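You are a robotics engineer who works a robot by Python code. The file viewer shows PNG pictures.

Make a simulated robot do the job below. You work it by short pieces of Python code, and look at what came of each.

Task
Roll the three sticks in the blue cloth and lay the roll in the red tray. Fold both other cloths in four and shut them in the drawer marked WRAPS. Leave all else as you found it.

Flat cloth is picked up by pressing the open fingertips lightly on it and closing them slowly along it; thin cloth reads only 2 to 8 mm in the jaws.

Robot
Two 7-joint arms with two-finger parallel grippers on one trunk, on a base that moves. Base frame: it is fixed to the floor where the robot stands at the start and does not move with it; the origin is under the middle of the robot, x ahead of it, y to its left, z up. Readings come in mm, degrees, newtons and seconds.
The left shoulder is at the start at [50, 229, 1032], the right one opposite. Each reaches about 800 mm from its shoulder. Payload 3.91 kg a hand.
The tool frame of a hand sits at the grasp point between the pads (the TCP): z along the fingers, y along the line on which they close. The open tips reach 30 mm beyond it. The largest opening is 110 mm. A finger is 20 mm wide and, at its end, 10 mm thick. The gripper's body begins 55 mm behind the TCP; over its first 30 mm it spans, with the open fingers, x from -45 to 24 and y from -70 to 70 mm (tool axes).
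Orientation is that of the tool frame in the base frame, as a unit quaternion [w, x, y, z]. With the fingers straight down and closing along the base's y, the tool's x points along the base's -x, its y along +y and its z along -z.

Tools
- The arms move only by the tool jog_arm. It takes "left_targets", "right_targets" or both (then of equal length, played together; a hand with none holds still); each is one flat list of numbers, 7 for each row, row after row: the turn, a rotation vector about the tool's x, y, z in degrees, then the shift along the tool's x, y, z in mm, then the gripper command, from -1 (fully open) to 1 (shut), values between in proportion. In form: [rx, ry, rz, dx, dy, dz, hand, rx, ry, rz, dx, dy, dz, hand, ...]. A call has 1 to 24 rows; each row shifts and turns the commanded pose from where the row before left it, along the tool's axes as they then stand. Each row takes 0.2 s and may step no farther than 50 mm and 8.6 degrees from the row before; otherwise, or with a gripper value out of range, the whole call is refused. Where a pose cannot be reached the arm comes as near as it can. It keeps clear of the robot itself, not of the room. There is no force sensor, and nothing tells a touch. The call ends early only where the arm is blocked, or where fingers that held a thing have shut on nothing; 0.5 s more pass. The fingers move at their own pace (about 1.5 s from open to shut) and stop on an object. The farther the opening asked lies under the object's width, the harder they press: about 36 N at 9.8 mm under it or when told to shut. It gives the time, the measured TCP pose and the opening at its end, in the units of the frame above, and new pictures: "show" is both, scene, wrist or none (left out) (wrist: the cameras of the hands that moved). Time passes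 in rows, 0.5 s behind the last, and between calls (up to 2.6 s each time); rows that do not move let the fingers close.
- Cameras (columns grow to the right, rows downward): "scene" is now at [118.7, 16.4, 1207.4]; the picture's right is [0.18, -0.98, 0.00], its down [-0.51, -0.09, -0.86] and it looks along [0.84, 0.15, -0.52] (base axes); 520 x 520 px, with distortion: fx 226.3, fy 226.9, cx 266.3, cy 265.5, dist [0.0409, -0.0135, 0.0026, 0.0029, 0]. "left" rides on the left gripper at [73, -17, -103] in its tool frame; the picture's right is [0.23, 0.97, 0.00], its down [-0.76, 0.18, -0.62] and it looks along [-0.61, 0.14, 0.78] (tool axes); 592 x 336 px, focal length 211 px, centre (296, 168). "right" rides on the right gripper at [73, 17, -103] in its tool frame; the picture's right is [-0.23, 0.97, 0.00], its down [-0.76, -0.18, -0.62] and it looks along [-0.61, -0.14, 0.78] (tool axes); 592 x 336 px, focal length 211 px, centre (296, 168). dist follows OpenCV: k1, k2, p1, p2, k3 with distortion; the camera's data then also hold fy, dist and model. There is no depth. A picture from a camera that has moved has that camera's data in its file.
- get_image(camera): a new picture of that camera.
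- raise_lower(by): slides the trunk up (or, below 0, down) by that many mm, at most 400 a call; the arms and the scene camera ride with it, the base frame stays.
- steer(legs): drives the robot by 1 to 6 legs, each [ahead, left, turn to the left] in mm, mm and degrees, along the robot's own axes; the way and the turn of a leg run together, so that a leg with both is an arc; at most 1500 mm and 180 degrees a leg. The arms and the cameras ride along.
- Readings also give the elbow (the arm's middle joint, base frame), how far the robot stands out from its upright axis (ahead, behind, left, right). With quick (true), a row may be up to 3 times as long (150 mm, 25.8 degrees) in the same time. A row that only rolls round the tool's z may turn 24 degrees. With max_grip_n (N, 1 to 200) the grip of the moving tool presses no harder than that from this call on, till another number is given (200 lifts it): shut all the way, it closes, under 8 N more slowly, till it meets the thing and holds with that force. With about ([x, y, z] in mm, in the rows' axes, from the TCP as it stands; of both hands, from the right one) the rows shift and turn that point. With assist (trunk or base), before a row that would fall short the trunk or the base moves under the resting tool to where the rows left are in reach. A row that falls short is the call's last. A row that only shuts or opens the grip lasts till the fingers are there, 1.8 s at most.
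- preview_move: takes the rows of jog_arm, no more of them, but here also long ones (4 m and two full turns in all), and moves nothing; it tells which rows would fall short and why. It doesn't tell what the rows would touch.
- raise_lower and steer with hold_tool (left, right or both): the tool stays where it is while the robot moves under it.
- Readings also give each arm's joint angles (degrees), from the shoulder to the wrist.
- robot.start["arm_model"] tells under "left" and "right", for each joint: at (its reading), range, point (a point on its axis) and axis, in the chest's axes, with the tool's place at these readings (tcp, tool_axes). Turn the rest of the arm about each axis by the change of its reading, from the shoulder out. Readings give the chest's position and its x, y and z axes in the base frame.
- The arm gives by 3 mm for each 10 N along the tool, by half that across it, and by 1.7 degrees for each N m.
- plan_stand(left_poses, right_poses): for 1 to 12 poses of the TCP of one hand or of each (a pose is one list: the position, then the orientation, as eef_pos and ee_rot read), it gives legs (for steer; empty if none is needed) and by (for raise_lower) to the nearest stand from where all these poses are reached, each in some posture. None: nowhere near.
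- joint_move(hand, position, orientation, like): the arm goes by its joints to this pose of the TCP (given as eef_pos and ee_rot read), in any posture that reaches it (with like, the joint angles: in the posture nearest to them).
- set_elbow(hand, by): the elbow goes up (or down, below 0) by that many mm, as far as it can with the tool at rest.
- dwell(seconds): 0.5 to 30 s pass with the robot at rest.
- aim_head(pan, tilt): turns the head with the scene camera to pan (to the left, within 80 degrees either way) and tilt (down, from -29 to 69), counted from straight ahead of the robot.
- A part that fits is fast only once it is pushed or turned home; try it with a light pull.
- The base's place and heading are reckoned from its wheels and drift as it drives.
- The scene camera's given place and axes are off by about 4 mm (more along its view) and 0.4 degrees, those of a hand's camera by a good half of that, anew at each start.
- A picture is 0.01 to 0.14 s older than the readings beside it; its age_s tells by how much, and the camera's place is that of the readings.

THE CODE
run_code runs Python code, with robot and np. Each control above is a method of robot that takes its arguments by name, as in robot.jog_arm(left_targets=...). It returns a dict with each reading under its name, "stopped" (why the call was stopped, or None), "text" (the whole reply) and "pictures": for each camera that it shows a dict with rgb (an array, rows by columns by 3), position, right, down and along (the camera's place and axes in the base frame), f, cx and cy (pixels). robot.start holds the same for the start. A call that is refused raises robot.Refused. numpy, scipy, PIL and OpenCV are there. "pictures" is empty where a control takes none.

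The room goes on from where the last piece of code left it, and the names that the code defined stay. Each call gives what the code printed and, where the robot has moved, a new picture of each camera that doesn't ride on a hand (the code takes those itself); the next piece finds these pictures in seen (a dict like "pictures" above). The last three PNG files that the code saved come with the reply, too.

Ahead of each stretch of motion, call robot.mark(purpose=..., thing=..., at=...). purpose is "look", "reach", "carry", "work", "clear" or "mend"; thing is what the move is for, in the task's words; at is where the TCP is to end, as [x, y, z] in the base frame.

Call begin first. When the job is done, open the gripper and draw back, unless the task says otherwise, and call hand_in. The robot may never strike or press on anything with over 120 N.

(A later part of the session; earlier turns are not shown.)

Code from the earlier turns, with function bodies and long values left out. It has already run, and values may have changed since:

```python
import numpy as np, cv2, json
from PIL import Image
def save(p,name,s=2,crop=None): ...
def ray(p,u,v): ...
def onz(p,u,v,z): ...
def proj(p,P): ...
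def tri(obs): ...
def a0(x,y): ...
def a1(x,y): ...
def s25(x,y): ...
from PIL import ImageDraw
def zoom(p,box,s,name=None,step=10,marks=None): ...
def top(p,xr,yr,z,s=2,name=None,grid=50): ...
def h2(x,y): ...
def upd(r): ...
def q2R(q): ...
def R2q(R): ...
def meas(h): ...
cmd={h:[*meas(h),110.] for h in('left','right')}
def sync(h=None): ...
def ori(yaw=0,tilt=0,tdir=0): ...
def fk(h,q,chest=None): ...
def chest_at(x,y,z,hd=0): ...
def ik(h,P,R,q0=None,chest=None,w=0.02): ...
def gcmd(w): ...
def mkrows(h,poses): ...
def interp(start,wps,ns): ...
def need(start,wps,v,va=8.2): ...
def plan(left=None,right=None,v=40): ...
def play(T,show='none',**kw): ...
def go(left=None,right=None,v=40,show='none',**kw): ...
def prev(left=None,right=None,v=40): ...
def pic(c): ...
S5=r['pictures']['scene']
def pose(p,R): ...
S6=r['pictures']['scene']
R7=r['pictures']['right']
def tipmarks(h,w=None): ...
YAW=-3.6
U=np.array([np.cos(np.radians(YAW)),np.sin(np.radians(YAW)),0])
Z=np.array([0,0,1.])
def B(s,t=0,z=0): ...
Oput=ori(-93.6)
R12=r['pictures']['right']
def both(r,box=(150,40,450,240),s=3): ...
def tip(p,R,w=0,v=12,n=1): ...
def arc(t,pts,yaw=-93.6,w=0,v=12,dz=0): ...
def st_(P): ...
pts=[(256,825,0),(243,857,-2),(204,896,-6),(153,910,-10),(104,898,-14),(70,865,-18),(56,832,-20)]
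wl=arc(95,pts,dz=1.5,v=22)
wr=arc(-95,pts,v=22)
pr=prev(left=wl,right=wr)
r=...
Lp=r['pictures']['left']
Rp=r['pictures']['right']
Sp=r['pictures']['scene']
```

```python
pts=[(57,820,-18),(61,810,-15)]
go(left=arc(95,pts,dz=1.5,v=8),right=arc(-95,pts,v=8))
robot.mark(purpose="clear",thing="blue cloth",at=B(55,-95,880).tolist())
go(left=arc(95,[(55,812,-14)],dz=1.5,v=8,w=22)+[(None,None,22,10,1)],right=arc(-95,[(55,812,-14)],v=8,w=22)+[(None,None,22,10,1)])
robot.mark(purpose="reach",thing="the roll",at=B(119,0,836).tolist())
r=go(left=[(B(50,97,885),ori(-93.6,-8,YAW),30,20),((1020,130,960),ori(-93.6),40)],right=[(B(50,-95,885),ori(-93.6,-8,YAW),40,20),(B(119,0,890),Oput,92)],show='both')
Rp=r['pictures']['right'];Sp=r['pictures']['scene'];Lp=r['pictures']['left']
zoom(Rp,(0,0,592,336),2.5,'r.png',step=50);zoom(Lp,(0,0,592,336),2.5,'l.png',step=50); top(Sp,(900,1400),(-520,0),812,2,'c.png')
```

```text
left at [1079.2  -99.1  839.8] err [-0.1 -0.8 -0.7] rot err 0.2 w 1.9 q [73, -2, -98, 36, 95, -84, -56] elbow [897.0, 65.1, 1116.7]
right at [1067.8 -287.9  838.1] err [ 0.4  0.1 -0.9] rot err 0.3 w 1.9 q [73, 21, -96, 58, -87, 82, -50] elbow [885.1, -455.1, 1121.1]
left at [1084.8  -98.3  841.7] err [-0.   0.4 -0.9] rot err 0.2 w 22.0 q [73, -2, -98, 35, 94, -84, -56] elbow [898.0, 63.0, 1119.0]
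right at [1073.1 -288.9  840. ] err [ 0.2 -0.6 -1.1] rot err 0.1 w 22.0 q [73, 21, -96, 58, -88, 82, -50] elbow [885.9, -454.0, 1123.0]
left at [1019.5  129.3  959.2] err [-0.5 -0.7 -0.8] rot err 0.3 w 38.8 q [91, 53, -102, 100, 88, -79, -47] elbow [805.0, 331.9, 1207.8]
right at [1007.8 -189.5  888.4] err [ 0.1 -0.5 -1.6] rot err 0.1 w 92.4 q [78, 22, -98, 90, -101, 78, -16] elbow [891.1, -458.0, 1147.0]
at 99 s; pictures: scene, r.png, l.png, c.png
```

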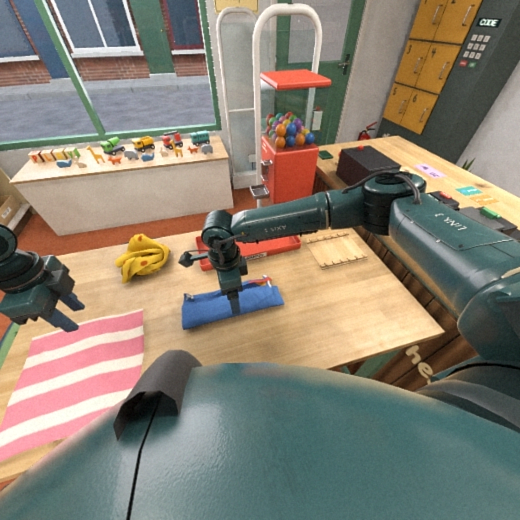

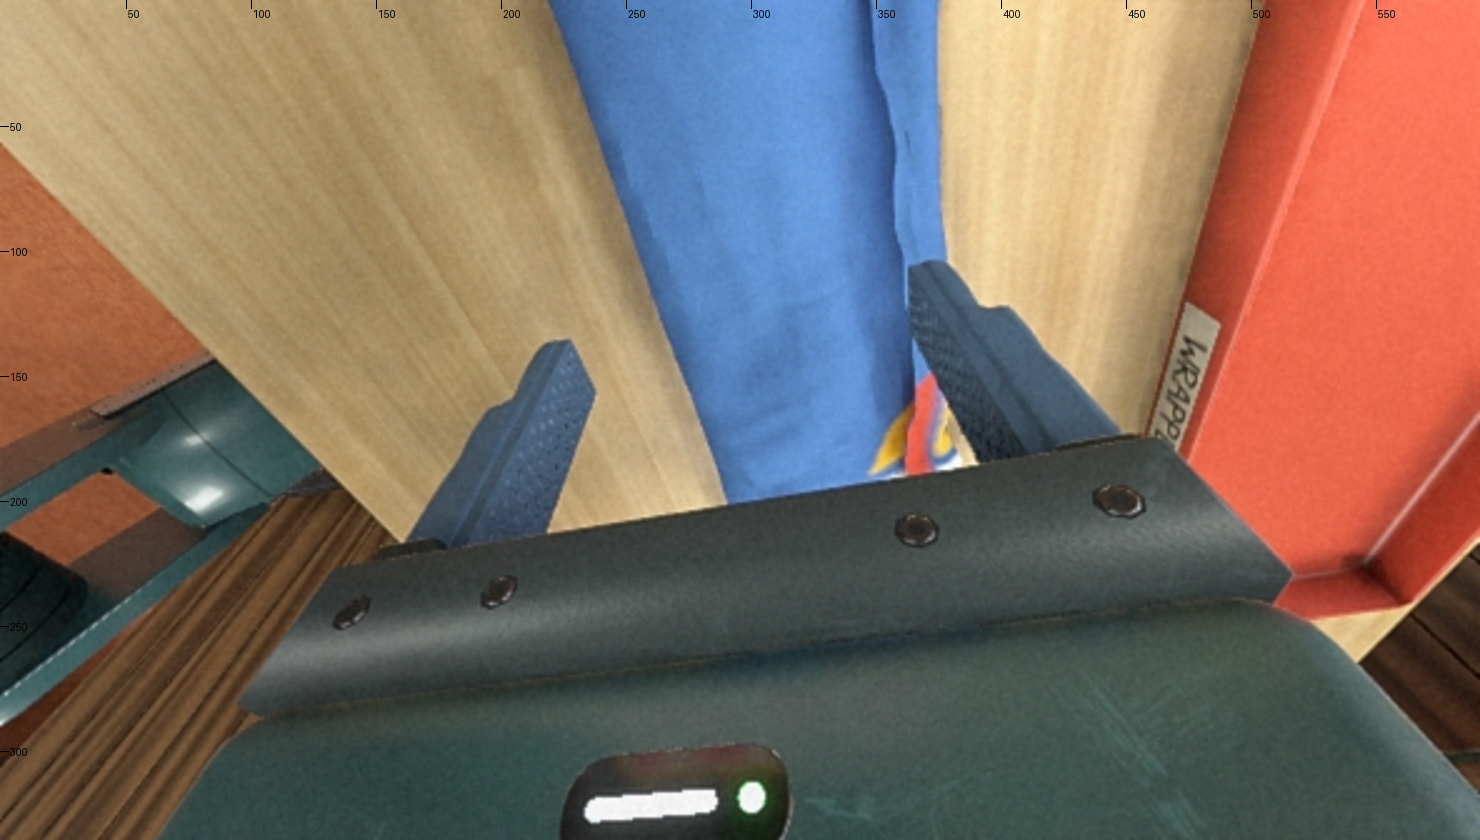

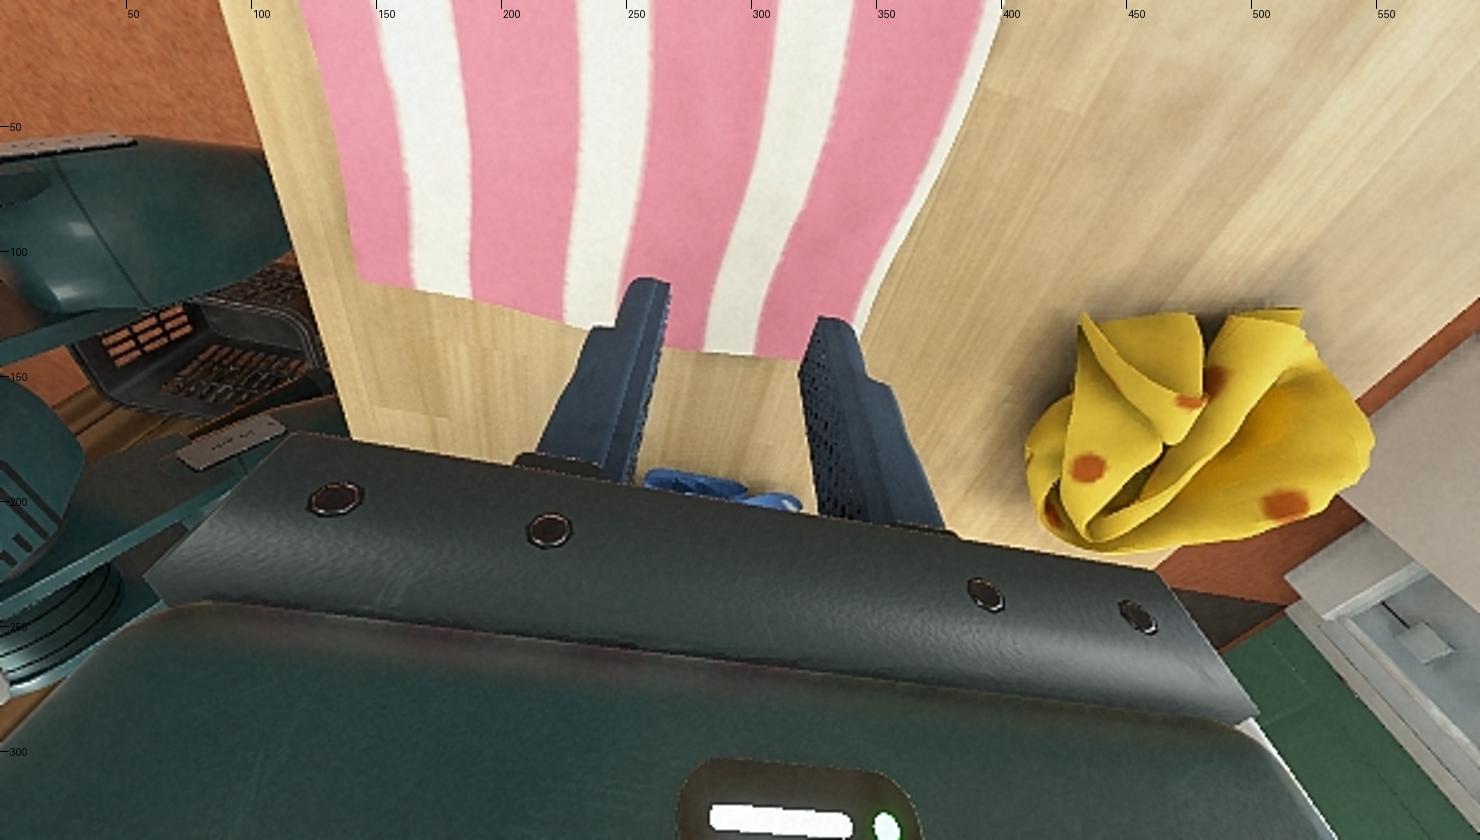

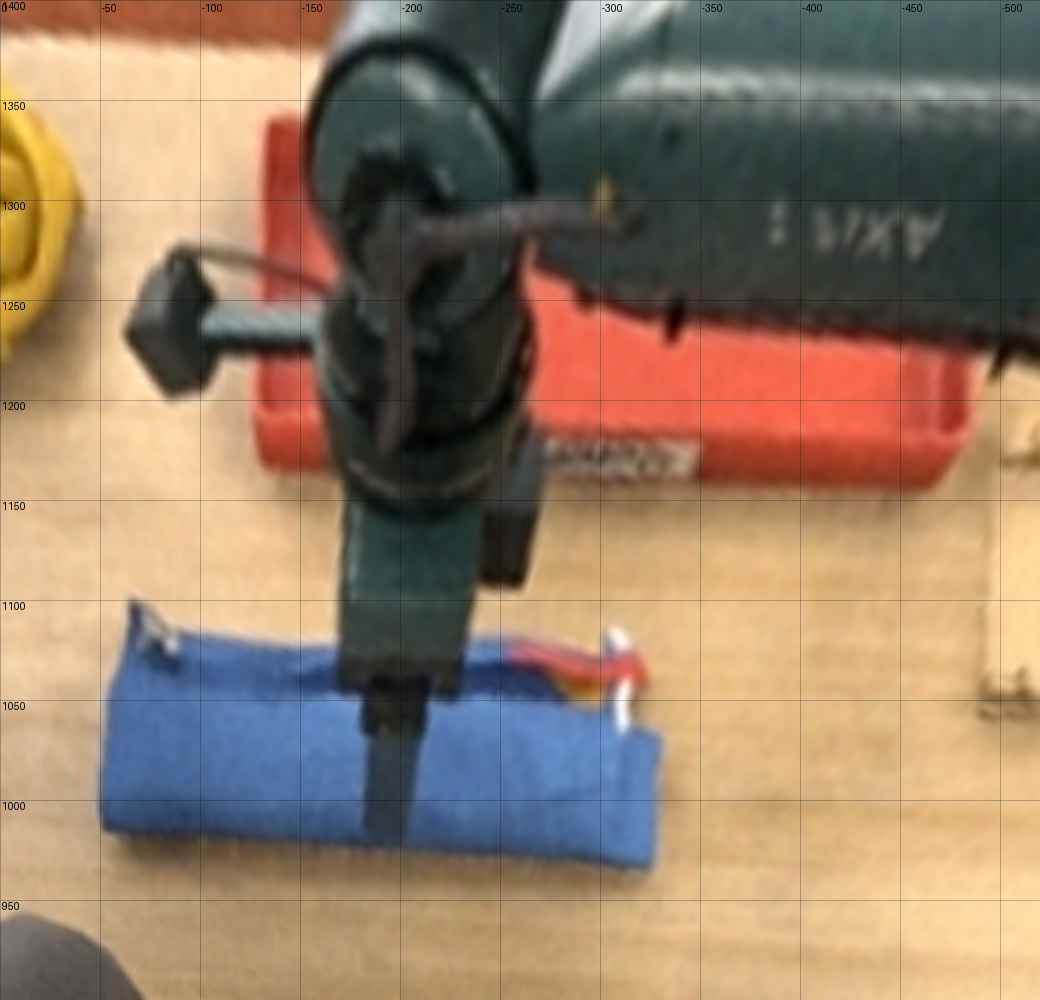

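```python
print('near side',[st_(onz(Rp,*s25(u,v),812)) for u,v in [(550,0),(640,260),(727,503)]])
for z in (812,822): print('curl near edge',[st_(onz(Rp,*s25(u,v),z)) for u,v in [(872,0),(895,150),(905,300)]],'far',[st_(onz(Rp,*s25(u,v),z)) for u,v in [(937,0),(943,200)]])
zoom(S6,(185,205,315,285),10,'a.png'); zoom(S5,(210,195,340,275),10,'b.png')
zoom(R7,(0,0,260,160),5,'c.png')
```

```text
near side [array([151.2,  84.1, 812. ]), array([152.7,  11.3, 812. ]), array([ 153.8, -116.2,  812. ])]
curl near edge [array([ 68. ,  64.2, 812. ]), array([ 64. ,  26.1, 812. ]), array([ 63.1, -25.7, 812. ])] far [array([ 51.1,  60.2, 812. ]), array([ 49.5,   7.4, 812. ])]
curl near edge [array([ 69.9,  64.7, 822. ]), array([ 66.1,  28.7, 822. ]), array([ 65.3, -20.2, 822. ])] far [array([ 54. ,  60.9, 822. ]), array([ 52.5,  11. , 822. ])]
at 99 s; pictures: a.png, b.png, c.png
```

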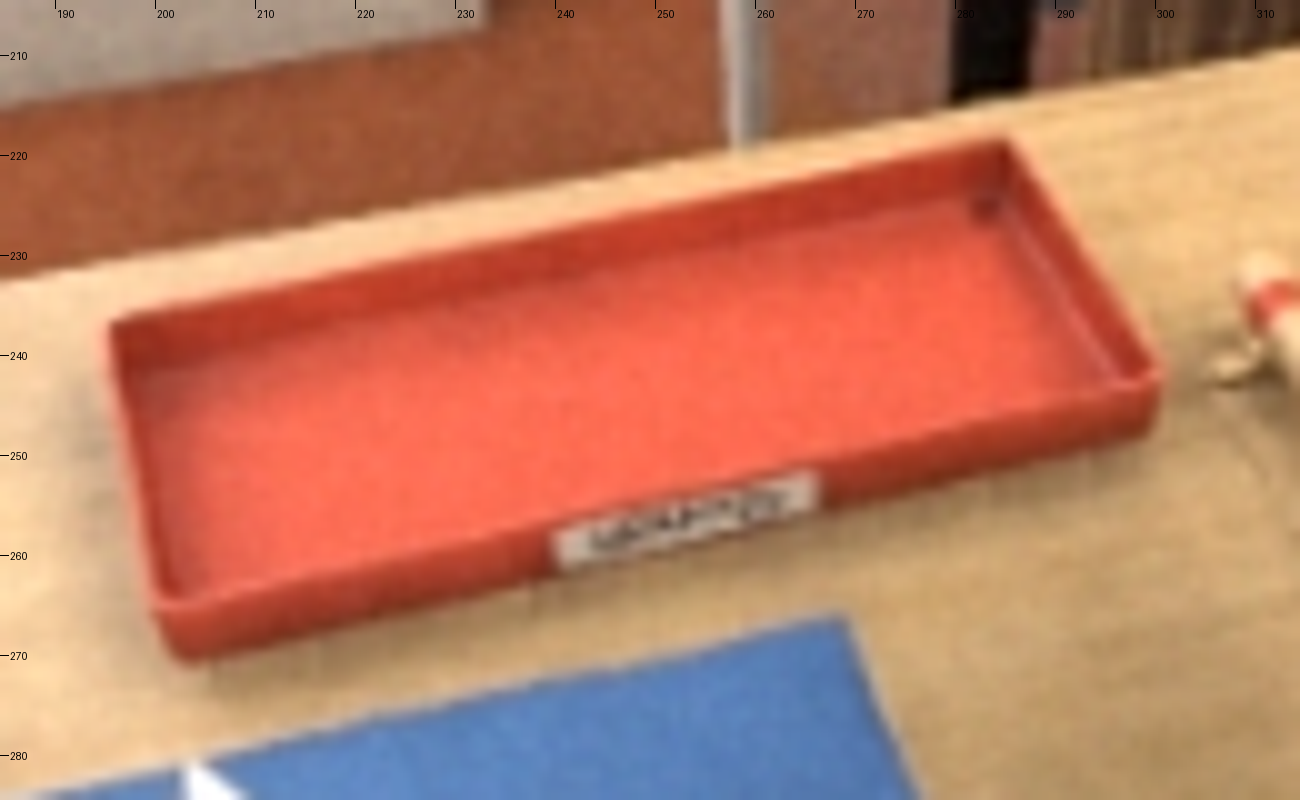

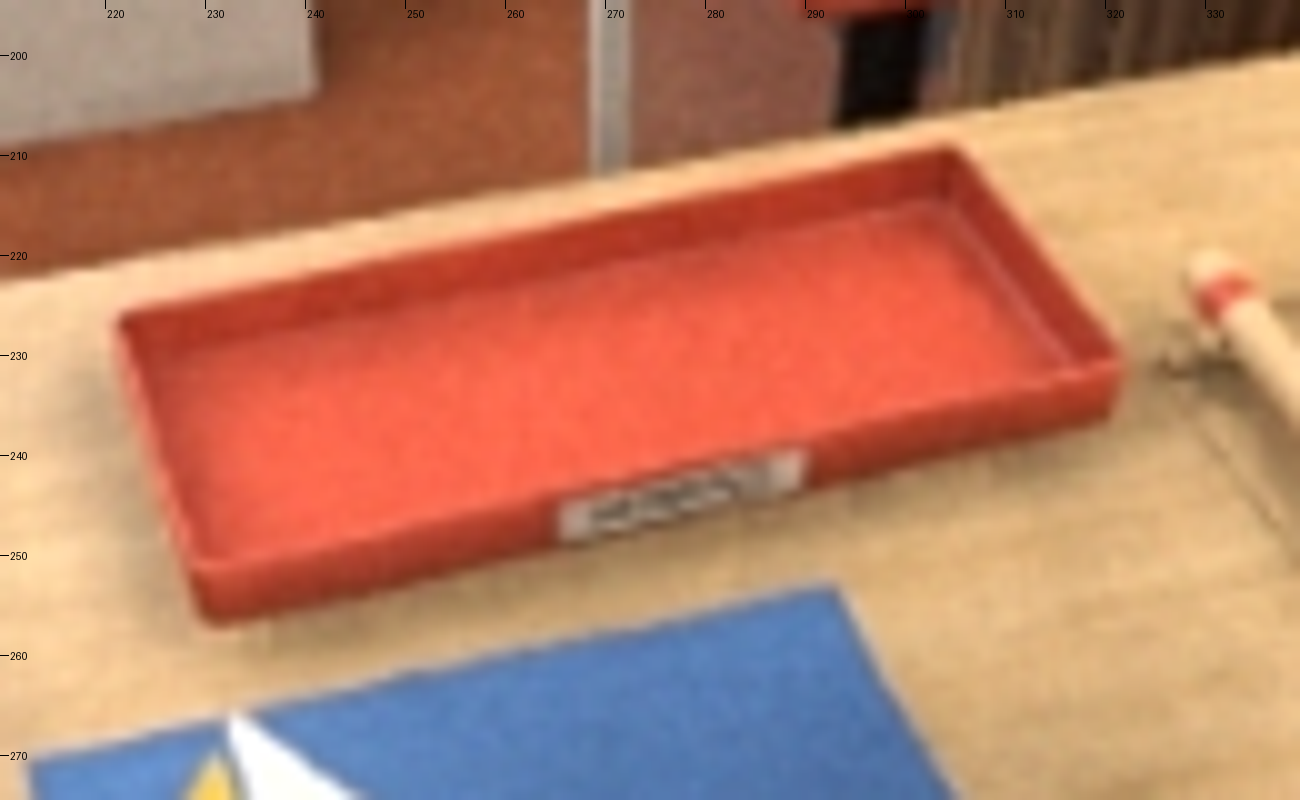

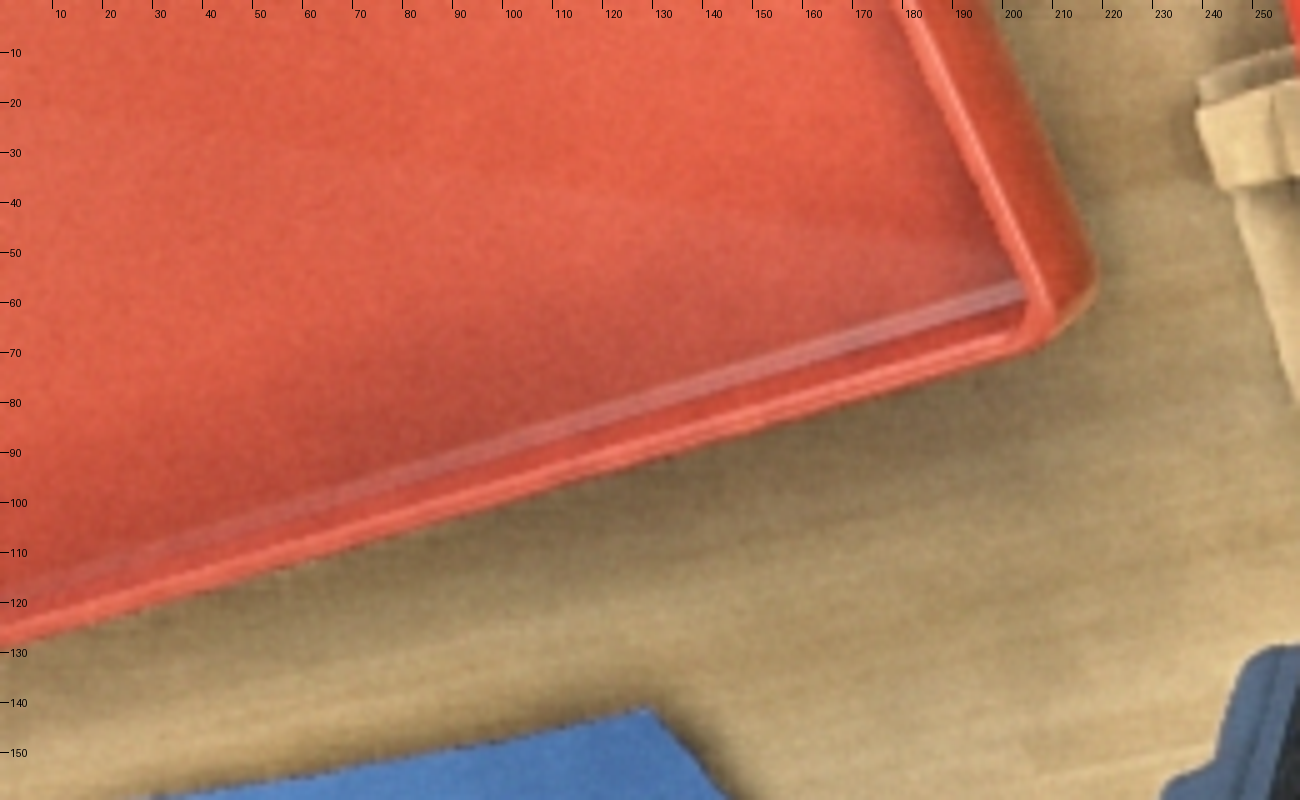

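```python
print(tri([(R7,208,65),(S6,299.8,242.3),(R12,*h2(150,232))]))
for z in (833,):
    C=[onz(S6,u,v,z) for u,v in [(200.3,265.3),(300,242.3),(284.8,218.4),(195.6,236.8)]]; print(C,np.mean(C,0))
print([onz(S6,u,v,802) for u,v in [(202.5,270.5),(299,248)]])
go(right=[(B(119,0,860),None,86,15),(B(119,0,835.5),None,86,8)])
r=go(right=[(None,None,0)],max_grip_n=12,show='both')
Rp=r['pictures']['right'];Sp=r['pictures']['scene']
zoom(Rp,(0,0,592,336),2.5,'r.png',step=50); zoom(Sp,(160,230,320,370),7,'a.png')
```

```text
(array([1165.2, -468.1,  831.3]), [array([1. , 1.6]), array([-0.4, -0.4]), array([ 1.8, -0.5])])
[array([1172.6, -129.2,  833. ]), array([1161.3, -468.2,  833. ]), array([1304. , -472.7,  833. ]), array([1313.9, -135.3,  833. ])] [1238.  -301.4  833. ]
[array([1177.8, -130.4,  802. ]), array([1165.1, -470. ,  802. ])]
right at [1008.3 -189.6  834.3] err [ 0.6 -0.6 -1.2] rot err 0.3 w 86.5 q [73, 20, -101, 84, -105, 73, -18] elbow [886.9, -448.0, 1119.0]
right at [1008.4 -189.6  834.2] err [ 0.7 -0.6 -1.3] rot err 0.2 w 54.9 q [73, 20, -101, 84, -105, 73, -18] elbow [886.9, -448.0, 1119.0]
at 103 s; pictures: scene, r.png, a.png
```

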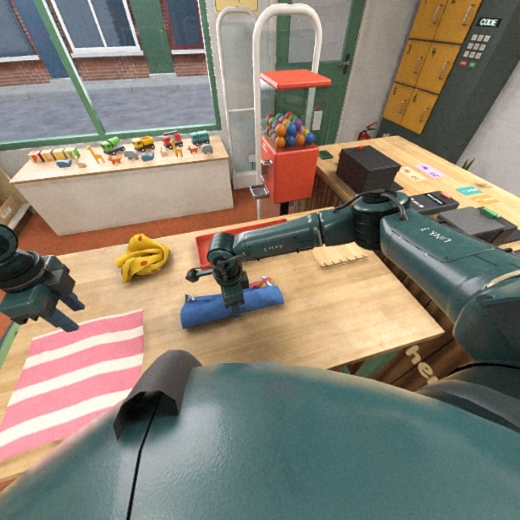

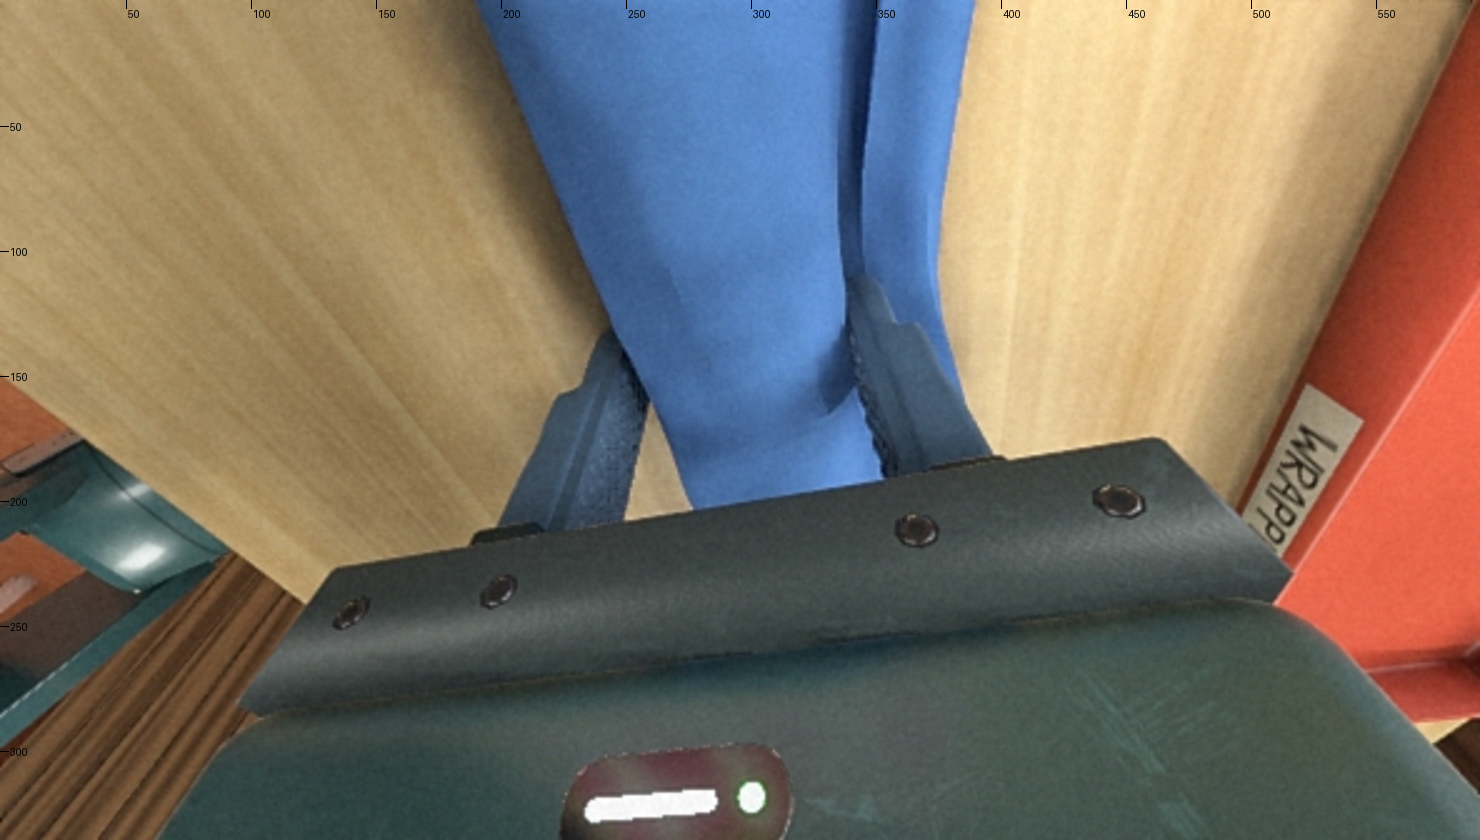

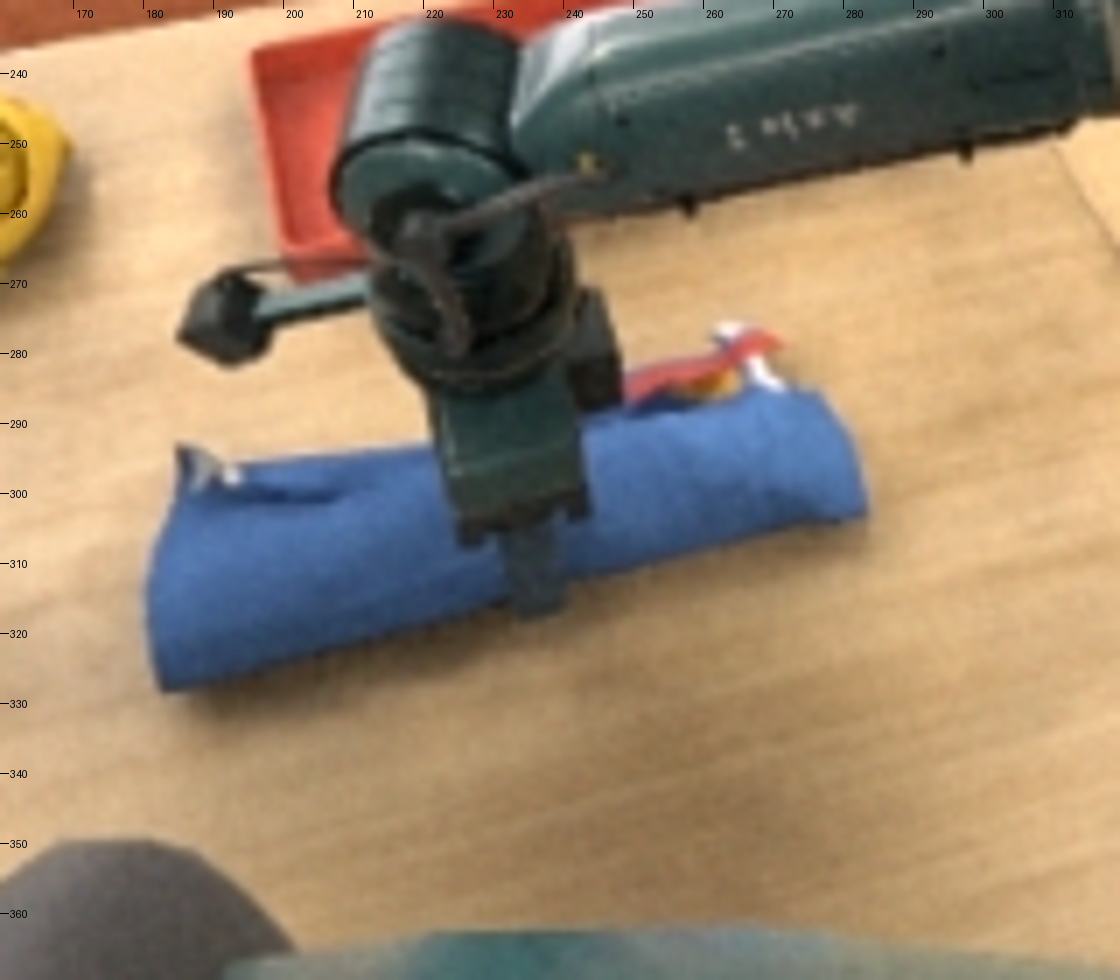

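```python
robot.mark(purpose="carry",thing="the roll, to the red tray",at=[1240,-301,845])
r=go(right=[(B(119,0,850),None,0,6),((1040,-215,905),ori(-93,6,-3),0,15)],show='both')
Rp=r['pictures']['right'];Sp=r['pictures']['scene']; Lp=pic('left')
zoom(Rp,(0,0,592,336),2.5,'r.png',step=50); zoom(Sp,(160,210,320,350),7,'a.png');zoom(Lp,(200,130,400,230),7,'l.png',step=50)
```

```text
STOPPED stopped in row 7 (right hand): the held thing left the tool; the commanded pose is now the measured one
of: [220.0, -150.0]
trunk travel left (down, up): [-429.0, 74.0]
robot x, y, heading: [550.1, -135.3, -0.1]
stands out: [530.0, 300.0, 530.0, 400.0]
chest position: [552.3, -132.7, 1208.9]
chest axes: [[1.0, -0.0006, 0.0001], [0.0006, 1.0, 0.0], [-0.0001, 0.0, 1.0]]
head pan, tilt: [-20.1, 48.0]
stopped in row 7 (right hand): the held thing left the tool; the commanded pose is now the measured one
right at [1028.6 -206.4  884.5] err [0. 0. 0.] rot err 0.0 w 23.2 q [79, 24, -100, 90, -104, 74, -18] elbow [888.9, -467.1, 1152.2]
at 105 s; pictures: scene, r.png, a.png, l.png
```

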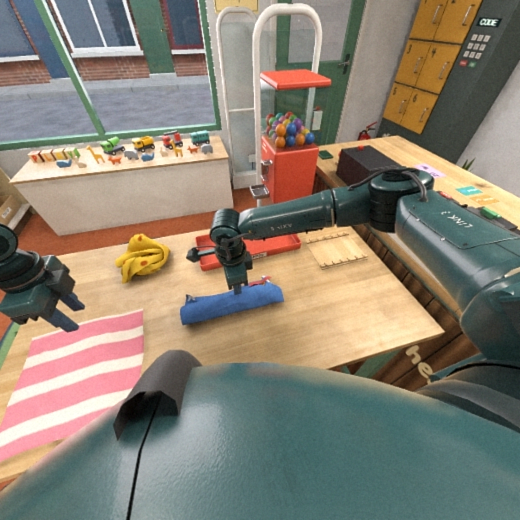

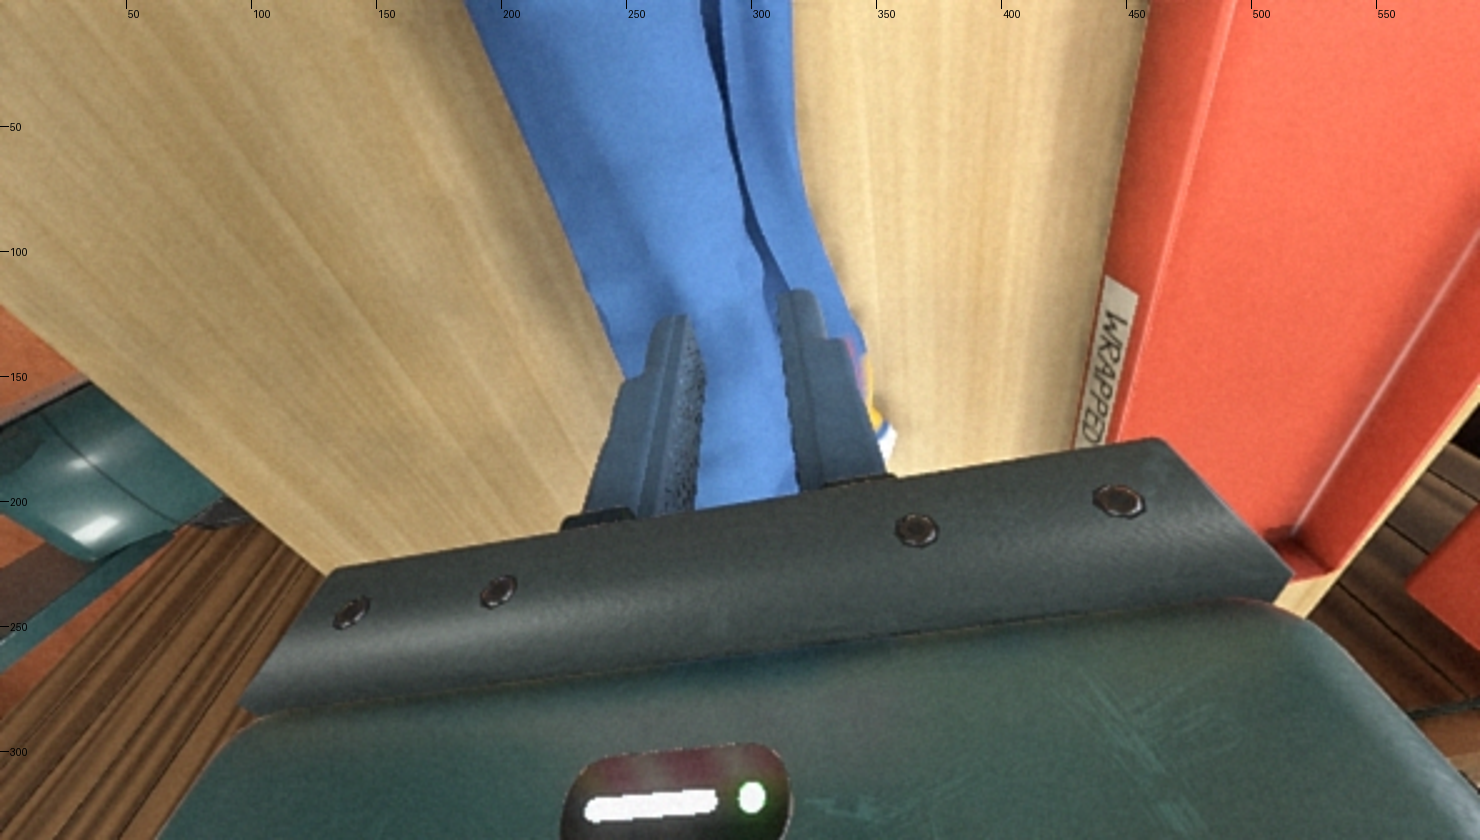

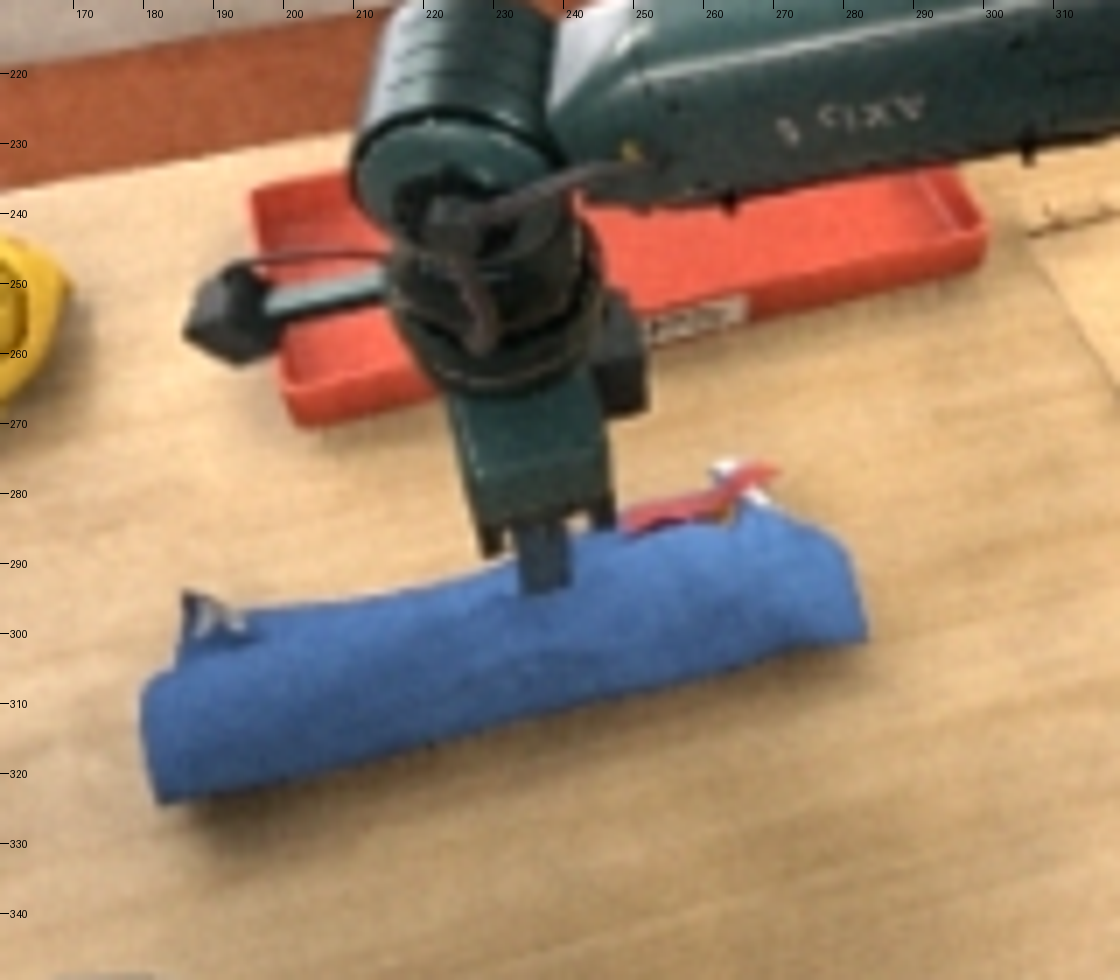

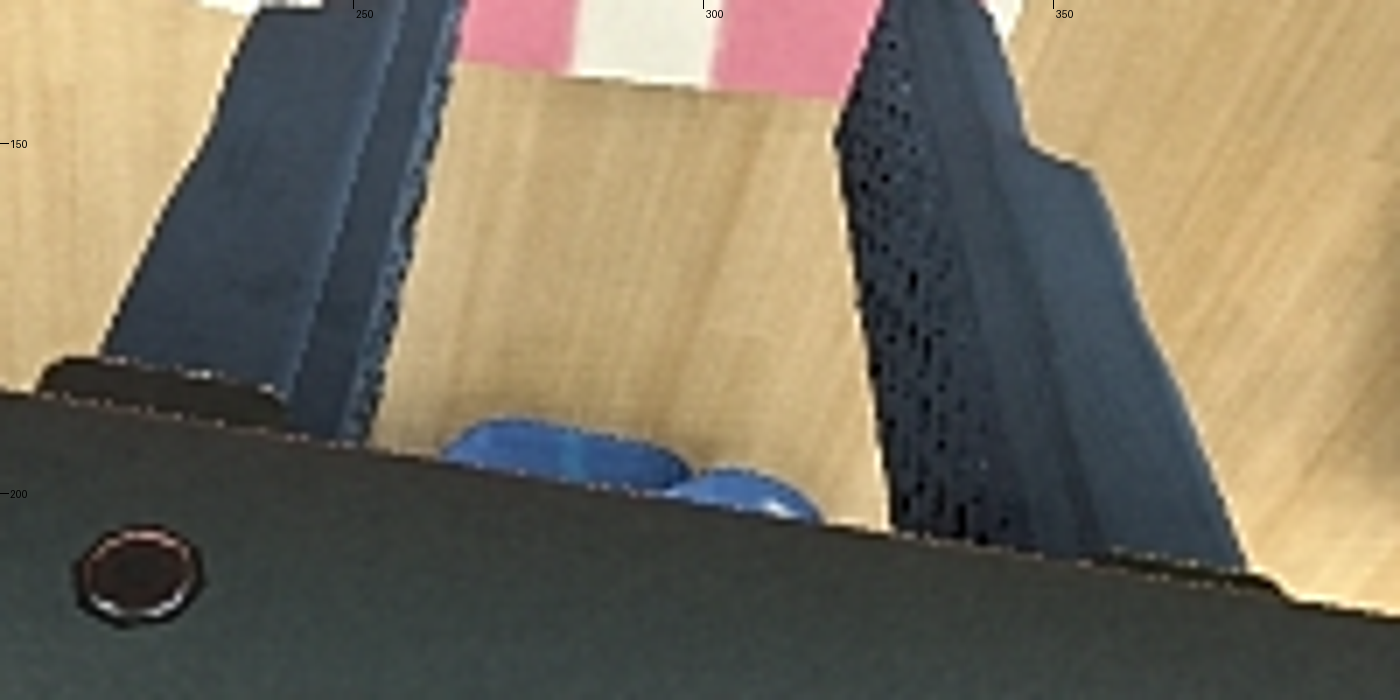

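```python
cmd['right'][2]=23
robot.mark(purpose="look",thing="the open end of the roll after the slip",at=[1022,25,858])
wl=[((1022,25,858),ori(-93.6,45,-93.6),80,25)]
wr=[(B(112,0,885),Oput,85)]
pr=prev(left=wl,right=wr)
if 'every row' in pr['text']:
    r=go(left=wl,right=wr,show='both')
    Rp=r['pictures']['right'];Sp=r['pictures']['scene']; Lp=r['pictures']['left']
    zoom(Rp,(0,0,592,336),2.5,'r.png',step=50); zoom(Lp,(210,70,390,200),8,'l.png',step=10)
```

```text
6 rows; every row is in reach
left at [1020.4   24.4  856.8] err [-1.6 -0.6 -1.2] rot err 0.1 w 80.6 q [62, 48, -88, 83, 122, -51, -82] elbow [797.9, 314.1, 1105.0]
right at [1014.4 -189.   884.6] err [-0.3  0.5 -0.4] rot err 0.0 w 84.6 q [79, 21, -99, 88, -100, 77, -17] elbow [892.0, -453.9, 1148.0]
at 107 s; pictures: scene, r.png, l.png
```

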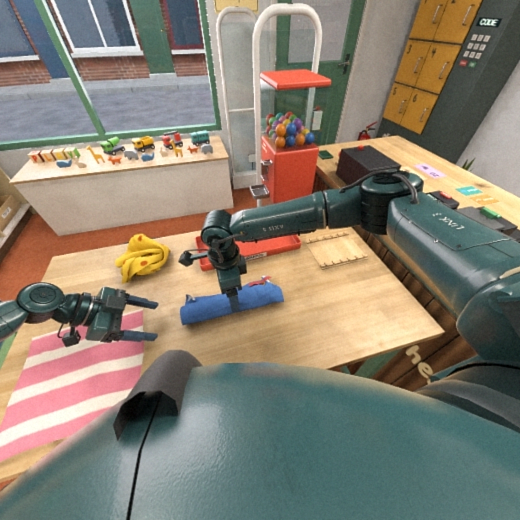

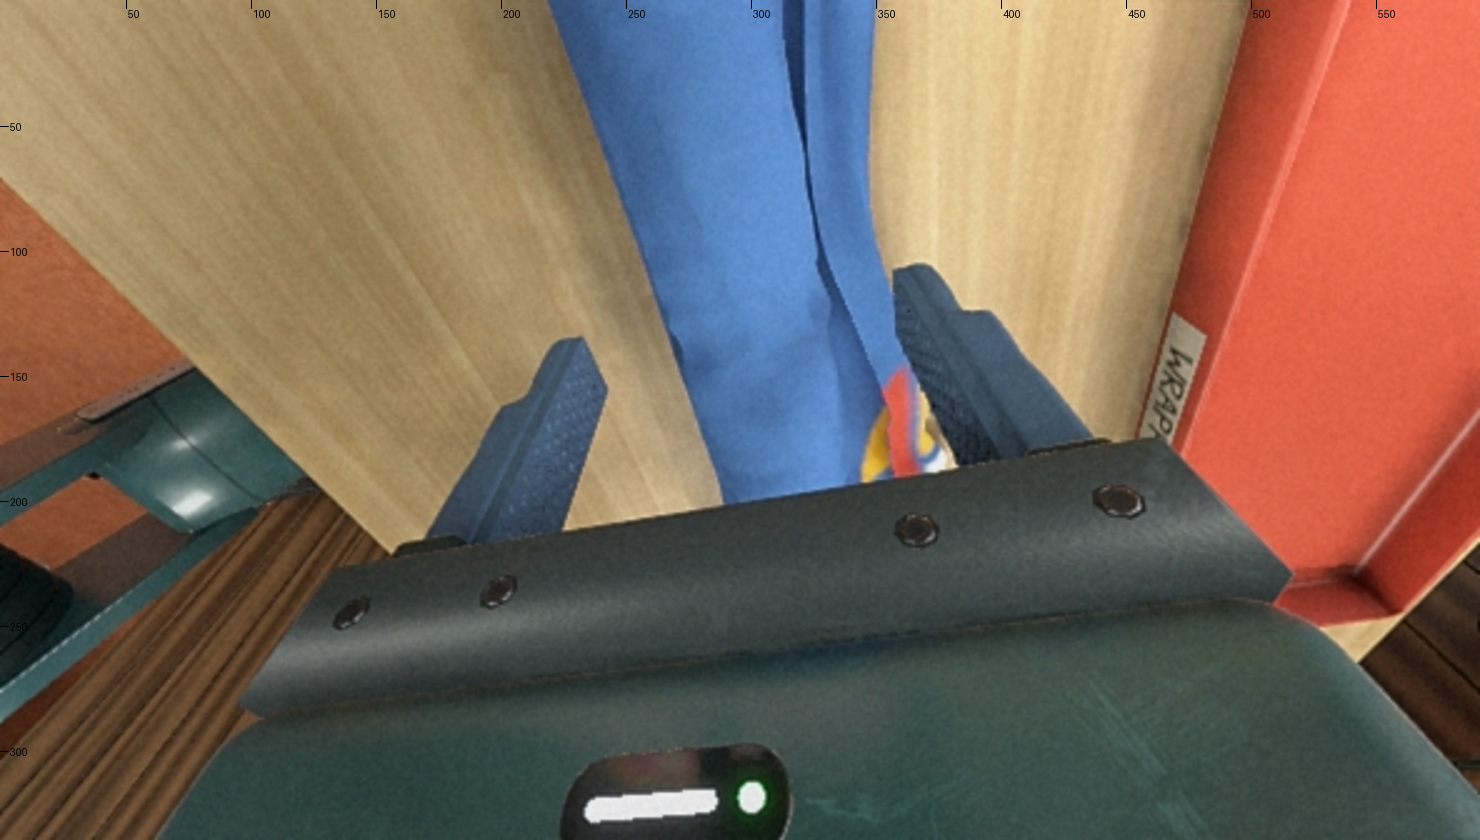

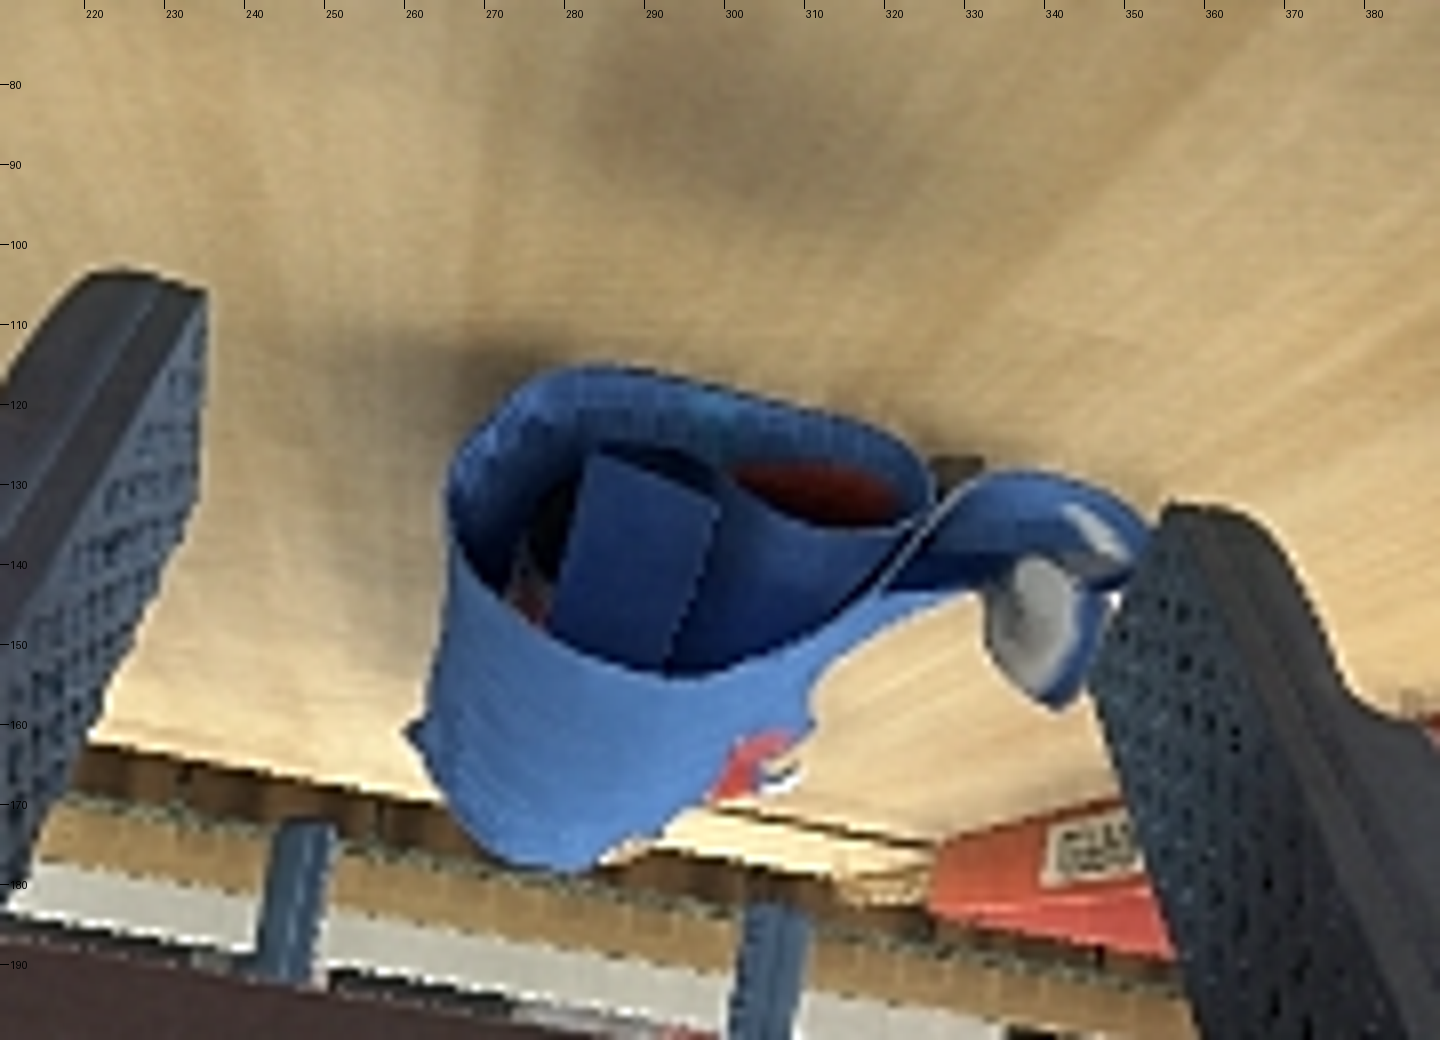

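```python
def section(p,origin,e1,e2,r1,r2,s=10,gamma=1,grid=10):
    a=np.arange(r1[0],r1[1],1/s); b=np.arange(r2[1],r2[0],-1/s); A,Bb=np.meshgrid(a,b)
    P=origin+A.reshape(-1,1)*e1+Bb.reshape(-1,1)*e2
    uv=proj(p,P).astype(np.float32).reshape(*A.shape,2)
    x=cv2.remap(p['rgb'],uv[...,0],uv[...,1],cv2.INTER_CUBIC); x=(255*(x/255)**gamma).astype(np.uint8)
    im=Image.fromarray(x); d=ImageDraw.Draw(im,'RGBA')
    for k in range(int(np.ceil(r1[0]/grid))*grid,int(r1[1]),grid): d.line([(k-r1[0])*s,0,(k-r1[0])*s,im.height],fill=(255,255,255,50)); d.text(((k-r1[0])*s+2,2),str(k),fill=(0,0,0,255))
    for k in range(int(np.ceil(r2[0]/grid))*grid,int(r2[1]),grid): d.line([0,(r2[1]-k)*s,im.width,(r2[1]-k)*s],fill=(255,255,255,50)); d.text((2,(r2[1]-k)*s),str(k),fill=(0,0,0,255))
    return im
acc=np.mean([pic('left')['rgb'].astype(float) for i in range(6)],0); La=dict(Lp); La['rgb']=acc.astype(np.uint8)
section(La,B(0,95,0),-U,Z,(30,170),(770,860),10,0.55).save('a.png')
section(La,B(0,137,0),-U,Z,(30,170),(790,880),10,0.55).save('b.png')
```

```text
at 107 s; pictures: a.png, b.png
```

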